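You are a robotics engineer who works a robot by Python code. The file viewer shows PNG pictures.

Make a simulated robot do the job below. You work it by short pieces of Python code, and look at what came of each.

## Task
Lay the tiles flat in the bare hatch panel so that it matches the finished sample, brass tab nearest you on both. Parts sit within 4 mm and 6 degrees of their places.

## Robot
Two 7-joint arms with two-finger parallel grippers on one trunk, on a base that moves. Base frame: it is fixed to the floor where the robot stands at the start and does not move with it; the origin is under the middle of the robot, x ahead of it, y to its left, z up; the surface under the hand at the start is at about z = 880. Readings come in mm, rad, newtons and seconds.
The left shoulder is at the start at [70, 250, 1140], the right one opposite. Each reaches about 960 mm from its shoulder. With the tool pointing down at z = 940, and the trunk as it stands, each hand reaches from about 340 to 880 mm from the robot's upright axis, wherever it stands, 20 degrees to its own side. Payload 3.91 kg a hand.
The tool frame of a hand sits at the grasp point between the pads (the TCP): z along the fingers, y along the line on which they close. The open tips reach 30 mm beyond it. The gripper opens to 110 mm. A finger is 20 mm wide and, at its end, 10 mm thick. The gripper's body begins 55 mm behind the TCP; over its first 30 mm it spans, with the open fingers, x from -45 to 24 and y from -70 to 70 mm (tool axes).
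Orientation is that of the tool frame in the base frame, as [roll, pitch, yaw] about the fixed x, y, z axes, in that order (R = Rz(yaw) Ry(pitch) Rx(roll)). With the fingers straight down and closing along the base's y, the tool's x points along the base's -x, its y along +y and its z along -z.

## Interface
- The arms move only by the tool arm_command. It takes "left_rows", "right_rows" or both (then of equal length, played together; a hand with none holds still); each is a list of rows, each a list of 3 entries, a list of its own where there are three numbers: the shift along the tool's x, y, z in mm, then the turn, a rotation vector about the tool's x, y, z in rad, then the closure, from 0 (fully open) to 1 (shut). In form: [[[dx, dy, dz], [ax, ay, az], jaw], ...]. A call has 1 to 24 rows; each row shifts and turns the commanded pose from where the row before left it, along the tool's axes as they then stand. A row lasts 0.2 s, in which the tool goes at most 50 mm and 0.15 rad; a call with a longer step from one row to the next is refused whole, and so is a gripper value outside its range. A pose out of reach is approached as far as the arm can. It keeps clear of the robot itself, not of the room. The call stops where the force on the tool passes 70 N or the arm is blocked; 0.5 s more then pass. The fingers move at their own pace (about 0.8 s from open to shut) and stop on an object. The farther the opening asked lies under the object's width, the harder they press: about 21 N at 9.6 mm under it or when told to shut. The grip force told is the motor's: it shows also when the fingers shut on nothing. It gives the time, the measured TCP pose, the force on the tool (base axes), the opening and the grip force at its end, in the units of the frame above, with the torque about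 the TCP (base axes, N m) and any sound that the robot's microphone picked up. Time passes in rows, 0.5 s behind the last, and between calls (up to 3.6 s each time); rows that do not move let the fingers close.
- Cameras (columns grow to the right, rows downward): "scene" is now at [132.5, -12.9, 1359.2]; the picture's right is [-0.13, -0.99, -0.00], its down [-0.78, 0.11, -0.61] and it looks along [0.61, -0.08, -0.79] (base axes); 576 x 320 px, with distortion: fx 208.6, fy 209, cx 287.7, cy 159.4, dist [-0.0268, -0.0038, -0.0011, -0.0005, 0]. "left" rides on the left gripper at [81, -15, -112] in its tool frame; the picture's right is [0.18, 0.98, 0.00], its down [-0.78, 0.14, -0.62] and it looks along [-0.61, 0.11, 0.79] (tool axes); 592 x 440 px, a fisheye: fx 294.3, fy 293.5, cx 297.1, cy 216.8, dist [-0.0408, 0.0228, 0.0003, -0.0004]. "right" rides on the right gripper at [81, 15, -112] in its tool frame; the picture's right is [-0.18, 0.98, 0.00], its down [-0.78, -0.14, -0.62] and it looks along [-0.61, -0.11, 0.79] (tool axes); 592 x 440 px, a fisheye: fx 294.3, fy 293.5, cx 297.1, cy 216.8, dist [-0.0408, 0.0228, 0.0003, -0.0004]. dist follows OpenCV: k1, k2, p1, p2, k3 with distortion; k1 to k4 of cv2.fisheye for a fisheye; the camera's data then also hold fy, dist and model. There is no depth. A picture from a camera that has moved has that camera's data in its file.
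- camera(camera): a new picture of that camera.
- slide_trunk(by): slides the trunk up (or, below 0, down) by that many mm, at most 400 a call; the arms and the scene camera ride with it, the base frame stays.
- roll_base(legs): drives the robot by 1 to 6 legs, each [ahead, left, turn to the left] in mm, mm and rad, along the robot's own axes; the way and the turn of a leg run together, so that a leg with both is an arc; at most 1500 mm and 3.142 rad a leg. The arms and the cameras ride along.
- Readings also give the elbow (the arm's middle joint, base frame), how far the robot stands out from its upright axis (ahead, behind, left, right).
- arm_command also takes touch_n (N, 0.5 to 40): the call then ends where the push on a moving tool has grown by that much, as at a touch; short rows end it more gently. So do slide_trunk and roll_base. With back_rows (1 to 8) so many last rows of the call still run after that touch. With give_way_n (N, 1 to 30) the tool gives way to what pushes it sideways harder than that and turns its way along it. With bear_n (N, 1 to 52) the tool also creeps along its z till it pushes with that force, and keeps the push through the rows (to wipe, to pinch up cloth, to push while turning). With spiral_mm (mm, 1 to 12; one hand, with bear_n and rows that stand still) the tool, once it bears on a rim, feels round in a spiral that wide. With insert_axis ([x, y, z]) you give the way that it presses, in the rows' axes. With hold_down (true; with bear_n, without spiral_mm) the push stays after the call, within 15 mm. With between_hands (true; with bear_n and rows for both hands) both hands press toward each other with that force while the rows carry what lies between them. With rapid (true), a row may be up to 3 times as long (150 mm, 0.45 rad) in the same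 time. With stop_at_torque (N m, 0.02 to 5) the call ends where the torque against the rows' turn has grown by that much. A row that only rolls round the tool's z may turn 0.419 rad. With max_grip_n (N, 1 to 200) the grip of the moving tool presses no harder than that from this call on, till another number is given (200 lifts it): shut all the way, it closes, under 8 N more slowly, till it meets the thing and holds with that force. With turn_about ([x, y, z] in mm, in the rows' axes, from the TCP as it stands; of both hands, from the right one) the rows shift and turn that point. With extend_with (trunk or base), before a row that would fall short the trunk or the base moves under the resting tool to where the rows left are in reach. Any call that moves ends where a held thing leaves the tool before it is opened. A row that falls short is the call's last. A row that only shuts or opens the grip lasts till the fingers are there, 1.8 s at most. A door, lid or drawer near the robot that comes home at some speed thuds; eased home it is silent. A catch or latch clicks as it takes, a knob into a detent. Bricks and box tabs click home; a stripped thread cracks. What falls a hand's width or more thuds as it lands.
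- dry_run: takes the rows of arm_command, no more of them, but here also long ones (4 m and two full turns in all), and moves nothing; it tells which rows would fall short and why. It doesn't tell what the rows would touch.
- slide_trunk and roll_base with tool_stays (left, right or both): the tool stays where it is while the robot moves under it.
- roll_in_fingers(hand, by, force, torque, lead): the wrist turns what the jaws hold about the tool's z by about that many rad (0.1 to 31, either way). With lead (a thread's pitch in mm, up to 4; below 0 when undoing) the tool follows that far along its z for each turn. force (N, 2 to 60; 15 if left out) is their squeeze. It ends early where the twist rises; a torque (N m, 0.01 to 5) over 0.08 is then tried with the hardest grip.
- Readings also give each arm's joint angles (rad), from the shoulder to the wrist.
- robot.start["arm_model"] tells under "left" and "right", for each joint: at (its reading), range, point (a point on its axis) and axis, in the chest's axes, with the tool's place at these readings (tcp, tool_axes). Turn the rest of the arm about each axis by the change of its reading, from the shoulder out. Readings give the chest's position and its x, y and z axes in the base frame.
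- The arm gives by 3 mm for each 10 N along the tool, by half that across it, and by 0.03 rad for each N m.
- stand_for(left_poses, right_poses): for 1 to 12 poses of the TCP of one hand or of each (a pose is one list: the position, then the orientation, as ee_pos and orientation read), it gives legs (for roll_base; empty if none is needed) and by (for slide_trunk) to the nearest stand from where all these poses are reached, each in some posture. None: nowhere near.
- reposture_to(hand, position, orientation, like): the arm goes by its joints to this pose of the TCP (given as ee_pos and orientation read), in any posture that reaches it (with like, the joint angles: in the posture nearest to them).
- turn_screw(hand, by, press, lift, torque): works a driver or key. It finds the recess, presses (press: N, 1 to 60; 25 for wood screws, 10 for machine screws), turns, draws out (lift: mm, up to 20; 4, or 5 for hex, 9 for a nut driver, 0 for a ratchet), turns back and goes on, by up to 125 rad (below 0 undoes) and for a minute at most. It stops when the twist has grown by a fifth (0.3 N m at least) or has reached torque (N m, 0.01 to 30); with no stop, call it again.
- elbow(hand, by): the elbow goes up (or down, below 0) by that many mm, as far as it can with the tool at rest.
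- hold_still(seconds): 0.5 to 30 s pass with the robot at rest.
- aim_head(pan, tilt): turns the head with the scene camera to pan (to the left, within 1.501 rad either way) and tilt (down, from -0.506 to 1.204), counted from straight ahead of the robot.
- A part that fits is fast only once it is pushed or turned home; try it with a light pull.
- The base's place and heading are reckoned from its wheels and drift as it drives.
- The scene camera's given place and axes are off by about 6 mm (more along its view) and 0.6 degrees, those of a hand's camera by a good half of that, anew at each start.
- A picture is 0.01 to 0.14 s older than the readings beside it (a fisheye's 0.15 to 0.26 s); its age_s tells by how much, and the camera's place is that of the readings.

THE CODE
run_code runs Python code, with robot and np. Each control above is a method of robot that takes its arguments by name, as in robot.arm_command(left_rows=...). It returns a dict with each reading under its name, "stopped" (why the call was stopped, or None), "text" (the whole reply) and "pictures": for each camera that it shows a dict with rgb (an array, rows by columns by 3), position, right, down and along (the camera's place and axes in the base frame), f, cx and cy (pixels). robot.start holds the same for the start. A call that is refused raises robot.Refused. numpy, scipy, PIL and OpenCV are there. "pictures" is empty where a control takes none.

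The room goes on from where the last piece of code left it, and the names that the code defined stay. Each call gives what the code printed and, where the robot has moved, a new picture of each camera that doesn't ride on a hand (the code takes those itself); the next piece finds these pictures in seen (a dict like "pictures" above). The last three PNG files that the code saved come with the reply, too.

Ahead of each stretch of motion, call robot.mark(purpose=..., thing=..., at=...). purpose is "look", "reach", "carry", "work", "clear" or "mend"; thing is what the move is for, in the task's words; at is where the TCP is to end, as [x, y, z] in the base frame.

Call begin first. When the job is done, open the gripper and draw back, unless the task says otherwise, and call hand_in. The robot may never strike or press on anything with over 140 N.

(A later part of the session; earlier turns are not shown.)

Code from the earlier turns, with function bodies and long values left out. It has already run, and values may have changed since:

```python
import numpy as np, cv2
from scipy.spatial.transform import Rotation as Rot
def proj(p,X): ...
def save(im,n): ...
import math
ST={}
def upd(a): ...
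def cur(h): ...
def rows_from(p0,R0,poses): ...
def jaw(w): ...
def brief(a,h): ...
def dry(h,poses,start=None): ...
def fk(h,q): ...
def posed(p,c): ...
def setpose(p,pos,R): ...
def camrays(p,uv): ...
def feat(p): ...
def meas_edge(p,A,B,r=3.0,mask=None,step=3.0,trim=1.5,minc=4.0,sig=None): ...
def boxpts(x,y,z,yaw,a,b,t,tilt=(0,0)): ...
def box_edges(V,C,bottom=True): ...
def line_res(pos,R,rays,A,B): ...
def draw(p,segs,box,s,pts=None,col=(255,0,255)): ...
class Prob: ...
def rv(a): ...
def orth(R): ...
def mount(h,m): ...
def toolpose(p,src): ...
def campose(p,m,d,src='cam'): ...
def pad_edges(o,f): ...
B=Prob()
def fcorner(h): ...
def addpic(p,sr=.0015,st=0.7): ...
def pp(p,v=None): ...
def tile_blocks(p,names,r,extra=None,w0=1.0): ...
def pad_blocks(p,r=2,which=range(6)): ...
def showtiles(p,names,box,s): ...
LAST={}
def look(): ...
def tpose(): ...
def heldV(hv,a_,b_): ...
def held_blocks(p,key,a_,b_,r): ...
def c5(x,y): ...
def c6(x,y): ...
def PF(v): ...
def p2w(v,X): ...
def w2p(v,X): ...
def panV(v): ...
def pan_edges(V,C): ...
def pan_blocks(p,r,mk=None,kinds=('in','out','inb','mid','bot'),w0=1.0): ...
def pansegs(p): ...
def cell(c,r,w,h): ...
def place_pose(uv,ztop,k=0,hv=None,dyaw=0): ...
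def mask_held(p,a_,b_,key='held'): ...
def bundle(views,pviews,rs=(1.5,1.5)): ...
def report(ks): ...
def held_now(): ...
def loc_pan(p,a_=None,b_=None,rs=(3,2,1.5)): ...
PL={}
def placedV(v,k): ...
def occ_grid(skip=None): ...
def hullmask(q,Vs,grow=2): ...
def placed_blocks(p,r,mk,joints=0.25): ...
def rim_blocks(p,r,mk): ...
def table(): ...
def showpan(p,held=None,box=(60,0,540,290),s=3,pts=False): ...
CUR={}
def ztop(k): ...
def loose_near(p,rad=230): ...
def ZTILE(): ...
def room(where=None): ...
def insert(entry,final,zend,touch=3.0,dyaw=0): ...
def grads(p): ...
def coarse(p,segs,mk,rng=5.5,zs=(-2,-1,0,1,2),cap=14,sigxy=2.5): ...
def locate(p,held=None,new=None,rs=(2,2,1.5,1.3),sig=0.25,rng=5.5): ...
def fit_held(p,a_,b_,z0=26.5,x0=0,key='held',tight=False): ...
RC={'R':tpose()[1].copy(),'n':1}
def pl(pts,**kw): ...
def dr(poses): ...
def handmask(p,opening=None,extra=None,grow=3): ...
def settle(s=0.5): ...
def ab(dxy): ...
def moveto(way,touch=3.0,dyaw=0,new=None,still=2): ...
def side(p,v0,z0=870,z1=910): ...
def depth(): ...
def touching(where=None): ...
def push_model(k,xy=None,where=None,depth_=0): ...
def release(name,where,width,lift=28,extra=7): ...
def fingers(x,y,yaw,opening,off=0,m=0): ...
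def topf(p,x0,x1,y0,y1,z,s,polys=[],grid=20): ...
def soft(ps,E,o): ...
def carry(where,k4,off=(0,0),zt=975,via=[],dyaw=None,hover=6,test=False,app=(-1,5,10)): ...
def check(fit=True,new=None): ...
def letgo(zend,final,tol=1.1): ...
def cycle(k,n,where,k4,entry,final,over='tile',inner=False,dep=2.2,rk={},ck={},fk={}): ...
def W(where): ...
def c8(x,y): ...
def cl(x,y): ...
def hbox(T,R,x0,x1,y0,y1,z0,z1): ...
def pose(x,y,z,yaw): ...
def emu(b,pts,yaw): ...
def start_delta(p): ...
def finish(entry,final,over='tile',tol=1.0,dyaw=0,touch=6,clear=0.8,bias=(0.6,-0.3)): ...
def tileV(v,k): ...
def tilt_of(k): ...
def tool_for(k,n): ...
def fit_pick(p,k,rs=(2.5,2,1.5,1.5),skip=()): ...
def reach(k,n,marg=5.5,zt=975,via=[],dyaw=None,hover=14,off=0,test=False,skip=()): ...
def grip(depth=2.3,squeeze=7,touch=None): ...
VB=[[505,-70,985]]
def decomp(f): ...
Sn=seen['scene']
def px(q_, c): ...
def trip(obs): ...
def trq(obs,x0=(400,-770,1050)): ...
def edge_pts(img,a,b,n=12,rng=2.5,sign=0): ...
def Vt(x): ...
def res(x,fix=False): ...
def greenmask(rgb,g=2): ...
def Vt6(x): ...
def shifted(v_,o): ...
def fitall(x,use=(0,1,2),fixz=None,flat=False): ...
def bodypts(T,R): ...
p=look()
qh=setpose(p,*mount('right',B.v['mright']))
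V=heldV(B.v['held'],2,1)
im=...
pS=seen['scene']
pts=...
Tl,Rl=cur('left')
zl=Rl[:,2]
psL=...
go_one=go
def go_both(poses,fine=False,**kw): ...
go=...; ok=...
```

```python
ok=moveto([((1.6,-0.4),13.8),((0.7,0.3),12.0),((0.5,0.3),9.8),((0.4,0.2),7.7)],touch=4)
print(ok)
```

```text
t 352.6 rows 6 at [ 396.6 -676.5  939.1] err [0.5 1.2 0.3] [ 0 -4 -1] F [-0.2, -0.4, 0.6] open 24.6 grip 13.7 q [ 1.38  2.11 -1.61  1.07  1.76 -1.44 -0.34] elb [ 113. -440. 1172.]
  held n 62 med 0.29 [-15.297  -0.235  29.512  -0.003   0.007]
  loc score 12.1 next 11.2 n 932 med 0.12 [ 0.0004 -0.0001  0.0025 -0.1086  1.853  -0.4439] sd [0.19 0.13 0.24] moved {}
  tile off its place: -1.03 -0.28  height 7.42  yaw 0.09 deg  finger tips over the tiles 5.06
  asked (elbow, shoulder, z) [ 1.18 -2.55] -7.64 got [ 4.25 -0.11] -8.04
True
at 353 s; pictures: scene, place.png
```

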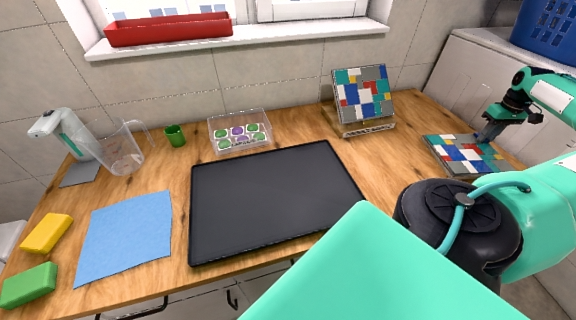

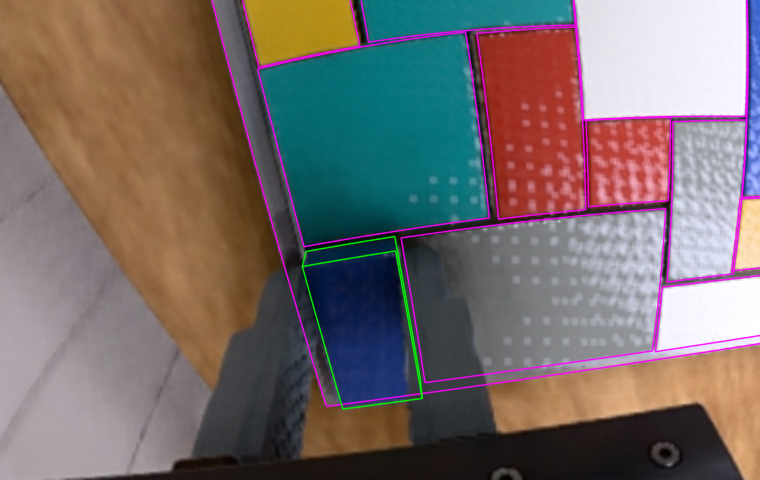

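```python
ok=moveto([((-0.9,-0.9),7.1),((-0.9,-1.0),5.8),((-0.9,-1.0),4.3),((-0.9,-1.0),3.3)],touch=4)
print(ok)
if ok: print(letgo(3.3,np.array([-0.9,-1.0]),tol=1.3))
```

```text
t 354.0 rows 6 at [ 396.6 -676.1  935.4] err [ 1.4 -0.   1. ] [ 0 -4  1] F [-0.2, 0.6, 0.1] open 24.6 grip 13.9 q [ 1.38  2.11 -1.62  1.08  1.76 -1.43 -0.34] elb [ 112. -435. 1174.]
  held n 65 med 0.24 [-15.35   -0.222  29.43   -0.004   0.006]
  loc score 12.0 next 10.9 n 921 med 0.12 [ 0.0009  0.      0.0017 -0.2507  3.0247 -1.0092] sd [0.18 0.12 0.23] moved {}
  tile off its place: -1.91 -0.91  height 4.16  yaw 0.13 deg  finger tips over the tiles 1.72
  asked (elbow, shoulder, z) [0.69 1.08] -4.05 got [2.28 1.99] -3.34
True
t 355.8 rows 7 at [ 396.5 -676.1  962.1] err [ 1.  -0.8 -1. ] [ 1 -2  0] F [-0.3, 0.2, -0.4] open 31.8 grip 0.1 q [ 1.35  2.12 -1.54  1.08  1.75 -1.48 -0.34] elb [ 111. -435. 1182.]
  loc score 12.0 next 11.3 n 981 med 0.10 [ 0.0005  0.0004  0.0031 -0.4945  2.5992 -0.2047] sd [0.21 0.16 0.25] moved {}
  w12a -1.4 -0.3 -0.0; G22a -0.6 -0.1 0.0; B22 -2.4 0.2 0.0; t12b -2.2 -0.4 -0.3; r11b -0.4 -0.5 0.2; w12t -0.8 -1.4 0.0; B23 -1.2 -1.3 0.5; W22 -2.0 -0.6 -0.2; T22a -0.3 -2.1 0.2; Y11a -1.0 -1.7 0.5; g12 -2.6 -0.3 0.8; r11a -2.5 -1.6 -0.4; G22b -2.7 -0.4 -0.4; t12a -3.0 -0.9 -1.3; Y11b -1.6 -0.9 -0.1; R12 -2.7 -0.9 -0.2; T22b -1.2 -1.7 0.3; w12b -1.5 0.4 0.3; G32 -1.6 -0.2 -0.1; B12 -1.7 -1.1 -1.4
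True
at 356 s; pictures: scene, place.png
```

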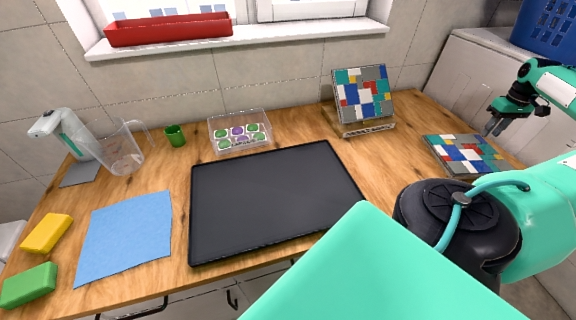

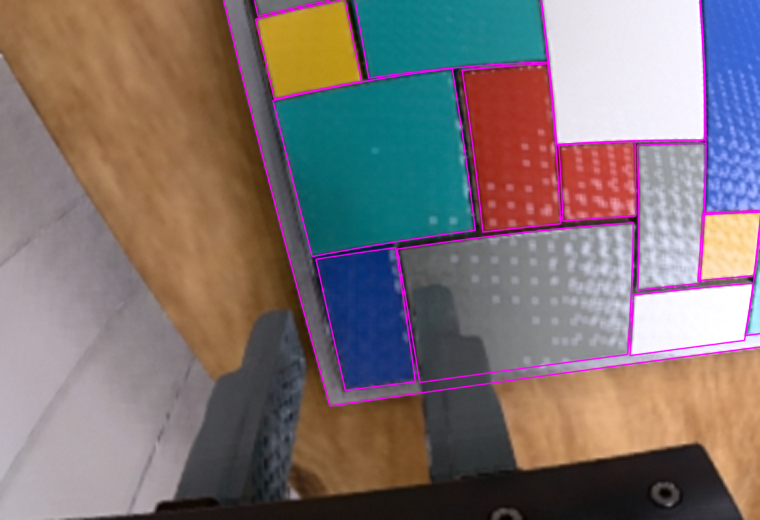

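```python
T,R=tpose();E=np.array([368,-548,1095.])
ps=pl([T+[0,14,40],E],Rend=RC['R'],dyaw=0,j0=jaw(ST['right_opening']),j1=0,rad=25,jspan=(0.15,0.8),vmax=40);ps+=[ps[-1]]*2
t=dr(ps);print(t)
if t=='every row is in reach':
    robot.mark(purpose='clear',thing='hatch panel',at=[float(v) for v in E])
    a=go(ps,fine=False);p=LAST['p']
    locate(p,new=list(PL),sig=0.6);table()
    save(showpan(p,box=(150,0,450,260),s=4),'place.png')
    save(cv2.resize(p['rgb'],None,fx=2,fy=2,interpolation=cv2.INTER_CUBIC),'right_now.png')
```

```text
every row is in reach
t 357.9 rows 9 at [ 367.9 -547.9 1095.6] err [-0.1  0.1  0.6] [ 3 -3  1] F [-0.5, -0.5, -0.4] open 109.0 grip 0.2 q [ 1.26  2.36 -1.21  1.58  1.8  -1.7  -0.02] elb [  25. -410. 1234.]
  loc score 12.1 next 11.5 n 861 med 0.07 [-0.0004  0.0011  0.0016  1.271   2.5407 -0.1246] sd [0.42 0.45 0.38] moved {'t12b': [0.09, 0.58, 0.01], 'g12': [0.15, -0.74, 0.0], 'r11a': [-0.39, -0.0, -0.0], 'G22b': [-0.28, 0.57, 0.01], 'R12': [0.47, -0.43, -0.0], 'B12': [1.31, -0.2, 0.01]}
  w12a -1.4 -0.1 -0.0; G22a -0.5 0.2 -0.2; B22 -2.1 0.5 -0.0; t12b -2.1 0.2 0.4; r11b -0.3 -0.5 -0.1; w12t -0.8 -1.5 0.6; B23 -1.3 -1.1 0.4; W22 -2.0 -0.6 -0.2; T22a -0.5 -2.0 0.6; Y11a -1.3 -1.8 0.5; g12 -2.5 -1.1 0.9; r11a -2.9 -1.6 -0.4; G22b -3.0 0.2 0.1; t12a -3.1 -1.2 -1.4; Y11b -1.9 -0.8 -0.0; R12 -2.2 -1.3 -0.3; T22b -1.4 -2.1 -0.3; w12b -1.5 0.7 -0.1; G32 -1.7 0.0 -0.0; B12 -0.4 -1.3 -0.6
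at 358 s; pictures: scene, place.png, right_now.png
```

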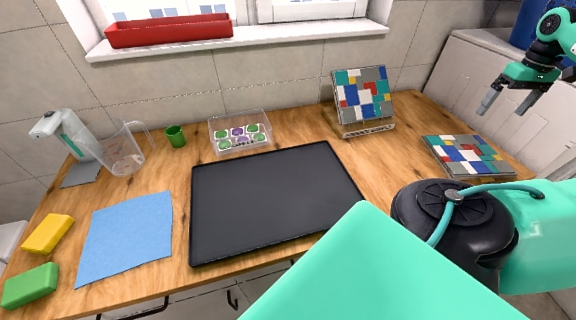

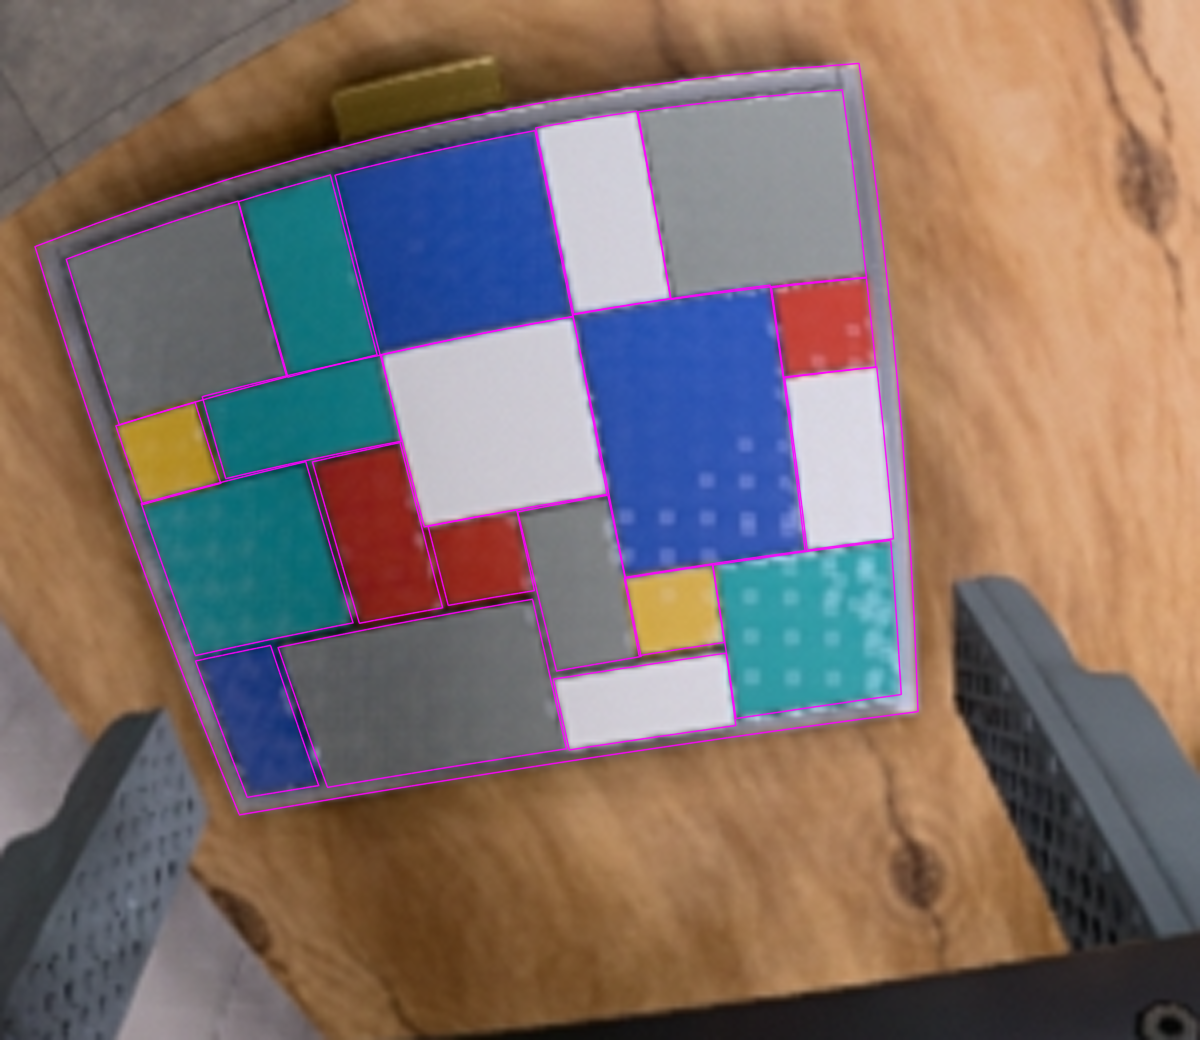

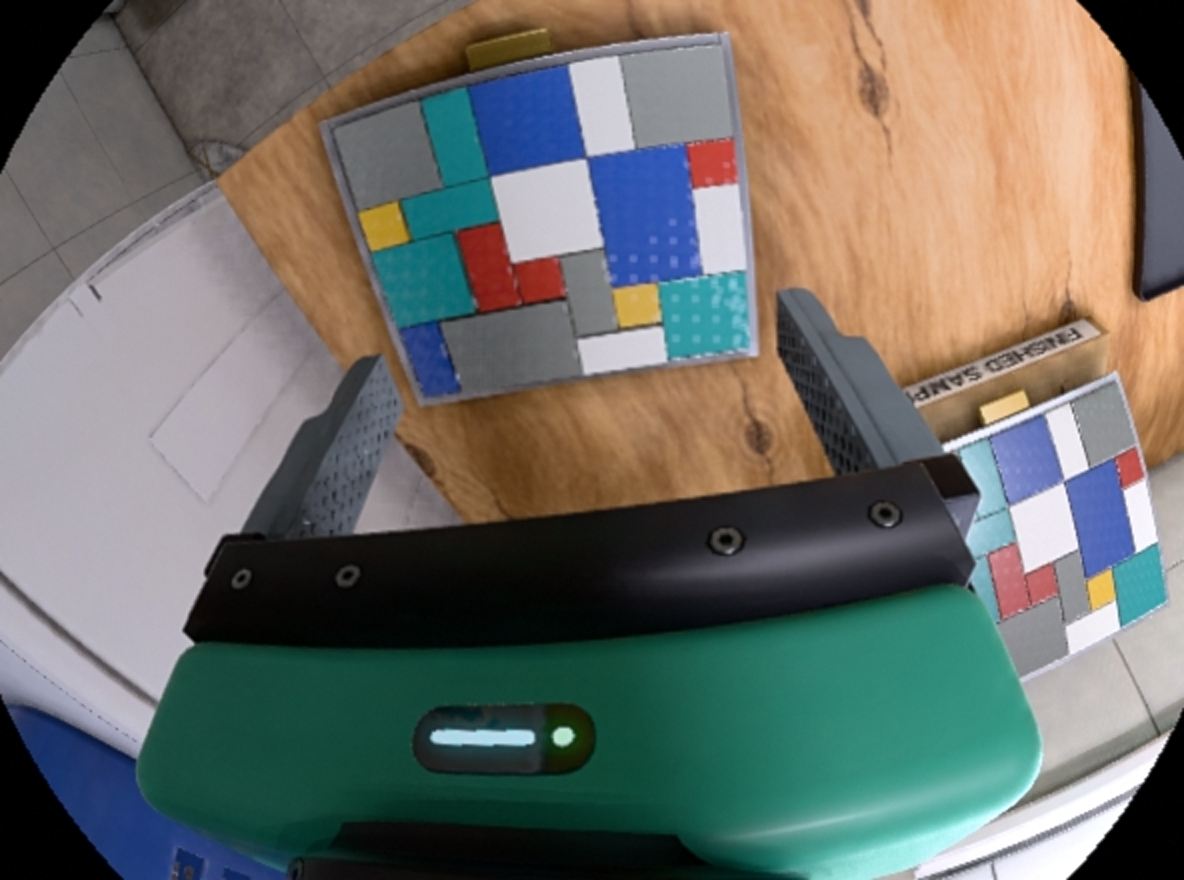

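```python
p=LAST['p'];q=pp(p);Z=ZTILE();s=3.6
us=np.arange(-120,120,1/s);vs_=np.arange(120,-120,-1/s)
U,Vv=np.meshgrid(us,vs_);O_=p2w(B.v,[0,0,Z]);eu=p2w(B.v,[1,0,Z])-O_;ev=p2w(B.v,[0,1,Z])-O_
X=O_+U[...,None]*eu+Vv[...,None]*ev
uv=proj(q,X.reshape(-1,3)).reshape(*U.shape,2).astype(np.float32)
im=cv2.remap(p['rgb'],uv[...,0],uv[...,1],cv2.INTER_CUBIC)
for k_,w_ in PL.items():
    c_=cell(*w_);cv2.circle(im,(int((c_[0]+120)*s),int((120-c_[1])*s)),int(4*s),(0,0,0),1,cv2.LINE_AA)
    m_=B.v['p_'+k_];cv2.circle(im,(int((m_[0]+120)*s),int((120-m_[1])*s)),2,(255,0,255),-1,cv2.LINE_AA)
print({k_:round(float(np.linalg.norm(B.v['p_'+k_][:2]-cell(*w_))),1) for k_,w_ in PL.items()})
cover=np.zeros((7,8),int)
for c,r,w,h in PL.values(): cover[r:r+h,c:c+w]+=1
print(len(PL),cover.min(),cover.max())
S8=seen['scene']
src_=np.float32([[332.5,70.8],[383.5,65],[392.5,115.5],[340.5,123.5]]);n_=im.shape[0]
dst_=np.float32([[(120-104)*s,(120-91)*s],[(120+104)*s,(120-91)*s],[(120+104)*s,(120+91)*s],[(120-104)*s,(120+91)*s]])
sm=cv2.warpPerspective(S8['rgb'],cv2.getPerspectiveTransform(src_,dst_),(n_,n_),flags=cv2.INTER_CUBIC)
save(np.hstack([im,sm]),'compare.png')
save(cv2.resize(S8['rgb'][120:195,410:530],None,fx=9,fy=9,interpolation=cv2.INTER_CUBIC),'flat.png')
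save(np.hstack([cv2.resize(x_['rgb'][170:320,0:200],None,fx=3,fy=3,interpolation=cv2.INTER_CUBIC) for x_ in (Sn,S8)]),'sponge.png')
```

```text
{'w12a': 1.4, 'G22a': 0.5, 'B22': 2.1, 't12b': 2.1, 'r11b': 0.6, 'w12t': 1.7, 'B23': 1.7, 'W22': 2.1, 'T22a': 2.0, 'Y11a': 2.2, 'g12': 2.7, 'r11a': 3.3, 'G22b': 3.0, 't12a': 3.3, 'Y11b': 2.1, 'R12': 2.6, 'T22b': 2.5, 'w12b': 1.6, 'G32': 1.7, 'B12': 1.4}
20 1 1
at 358 s; pictures: compare.png, flat.png, sponge.png
```

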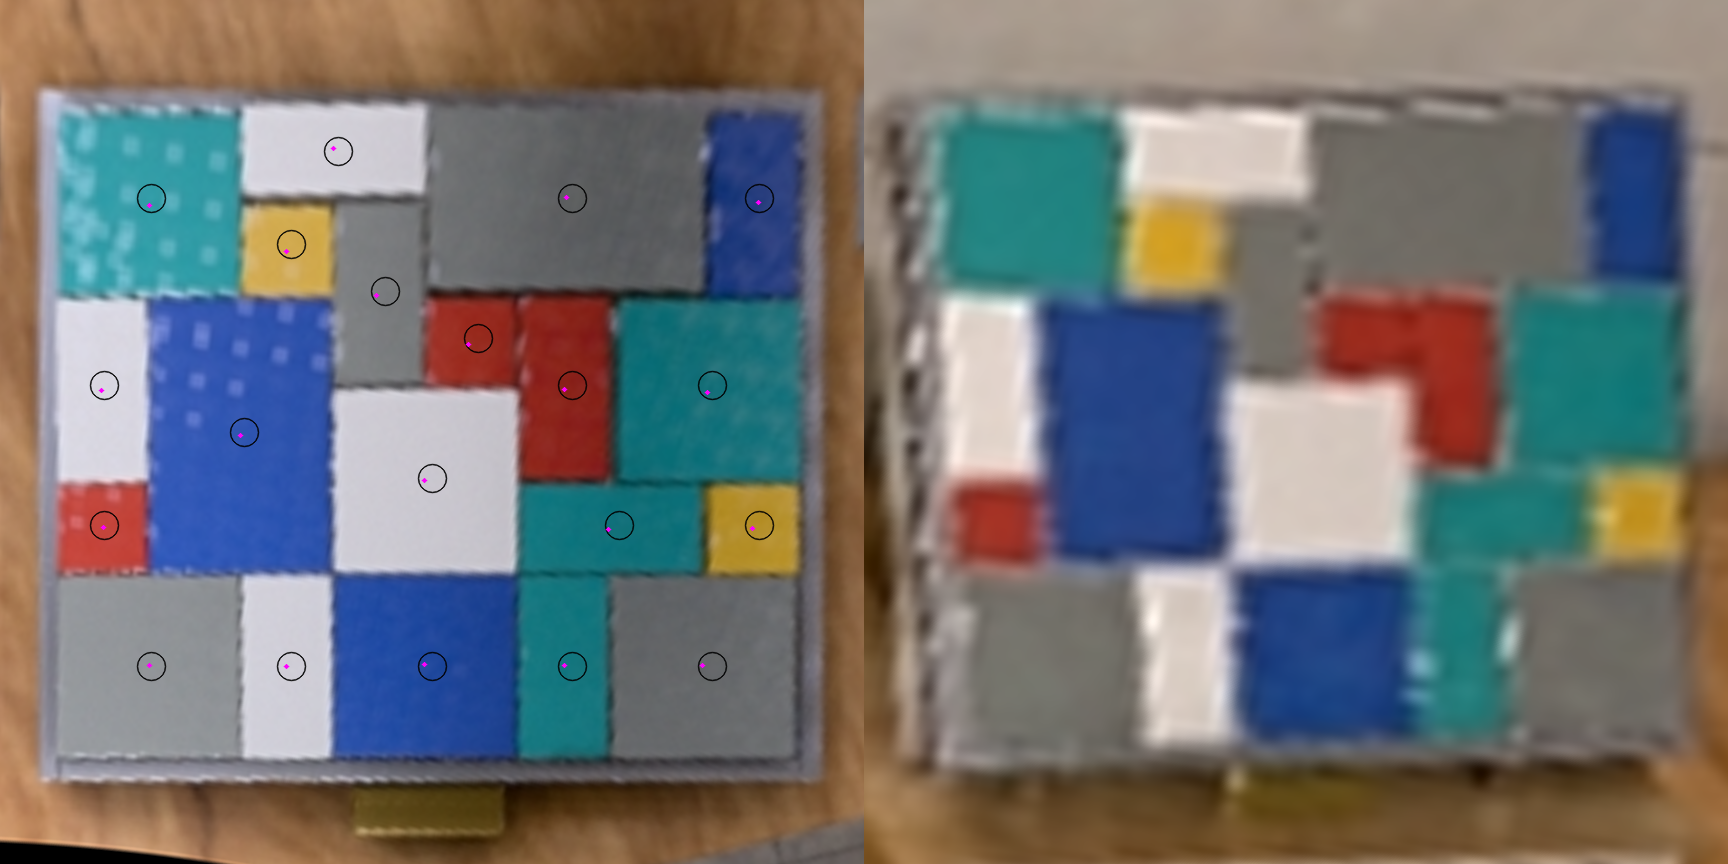

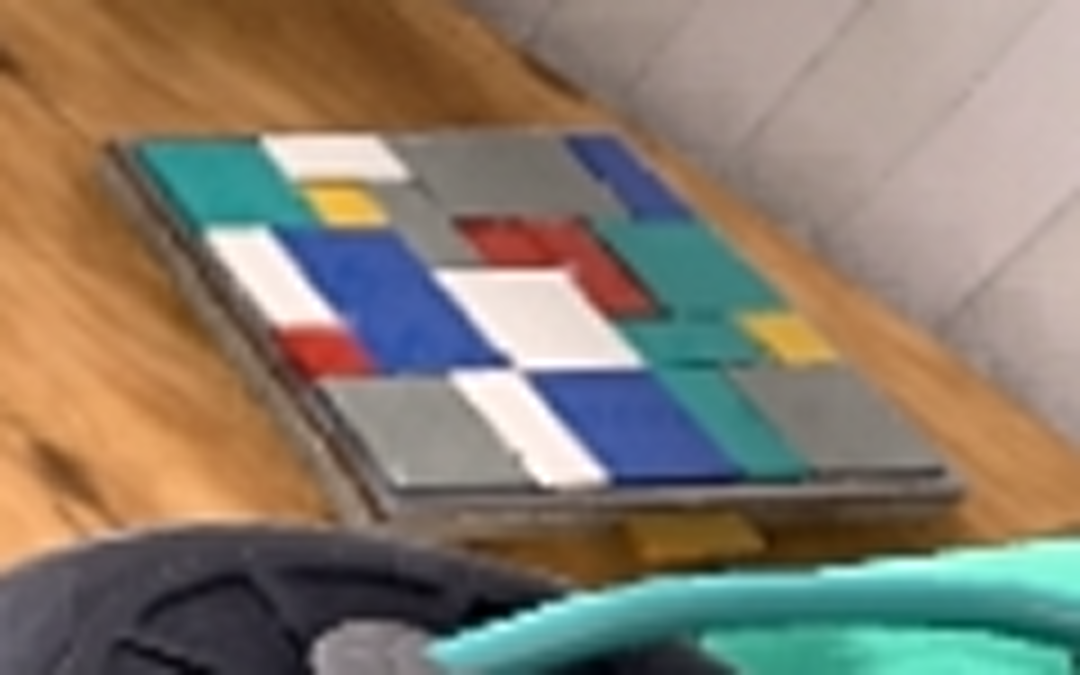

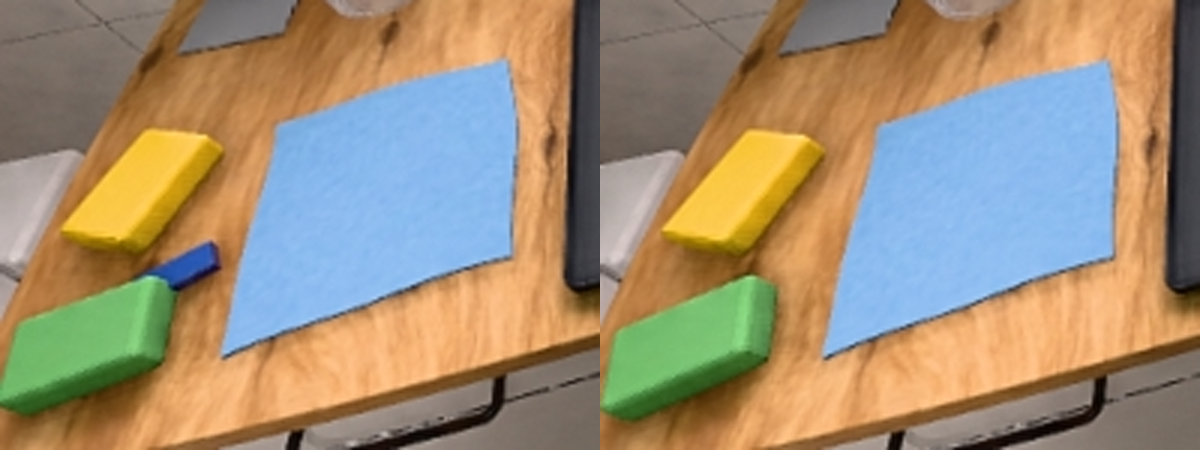

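Request:
hand_in()

```text
Handed in.
```

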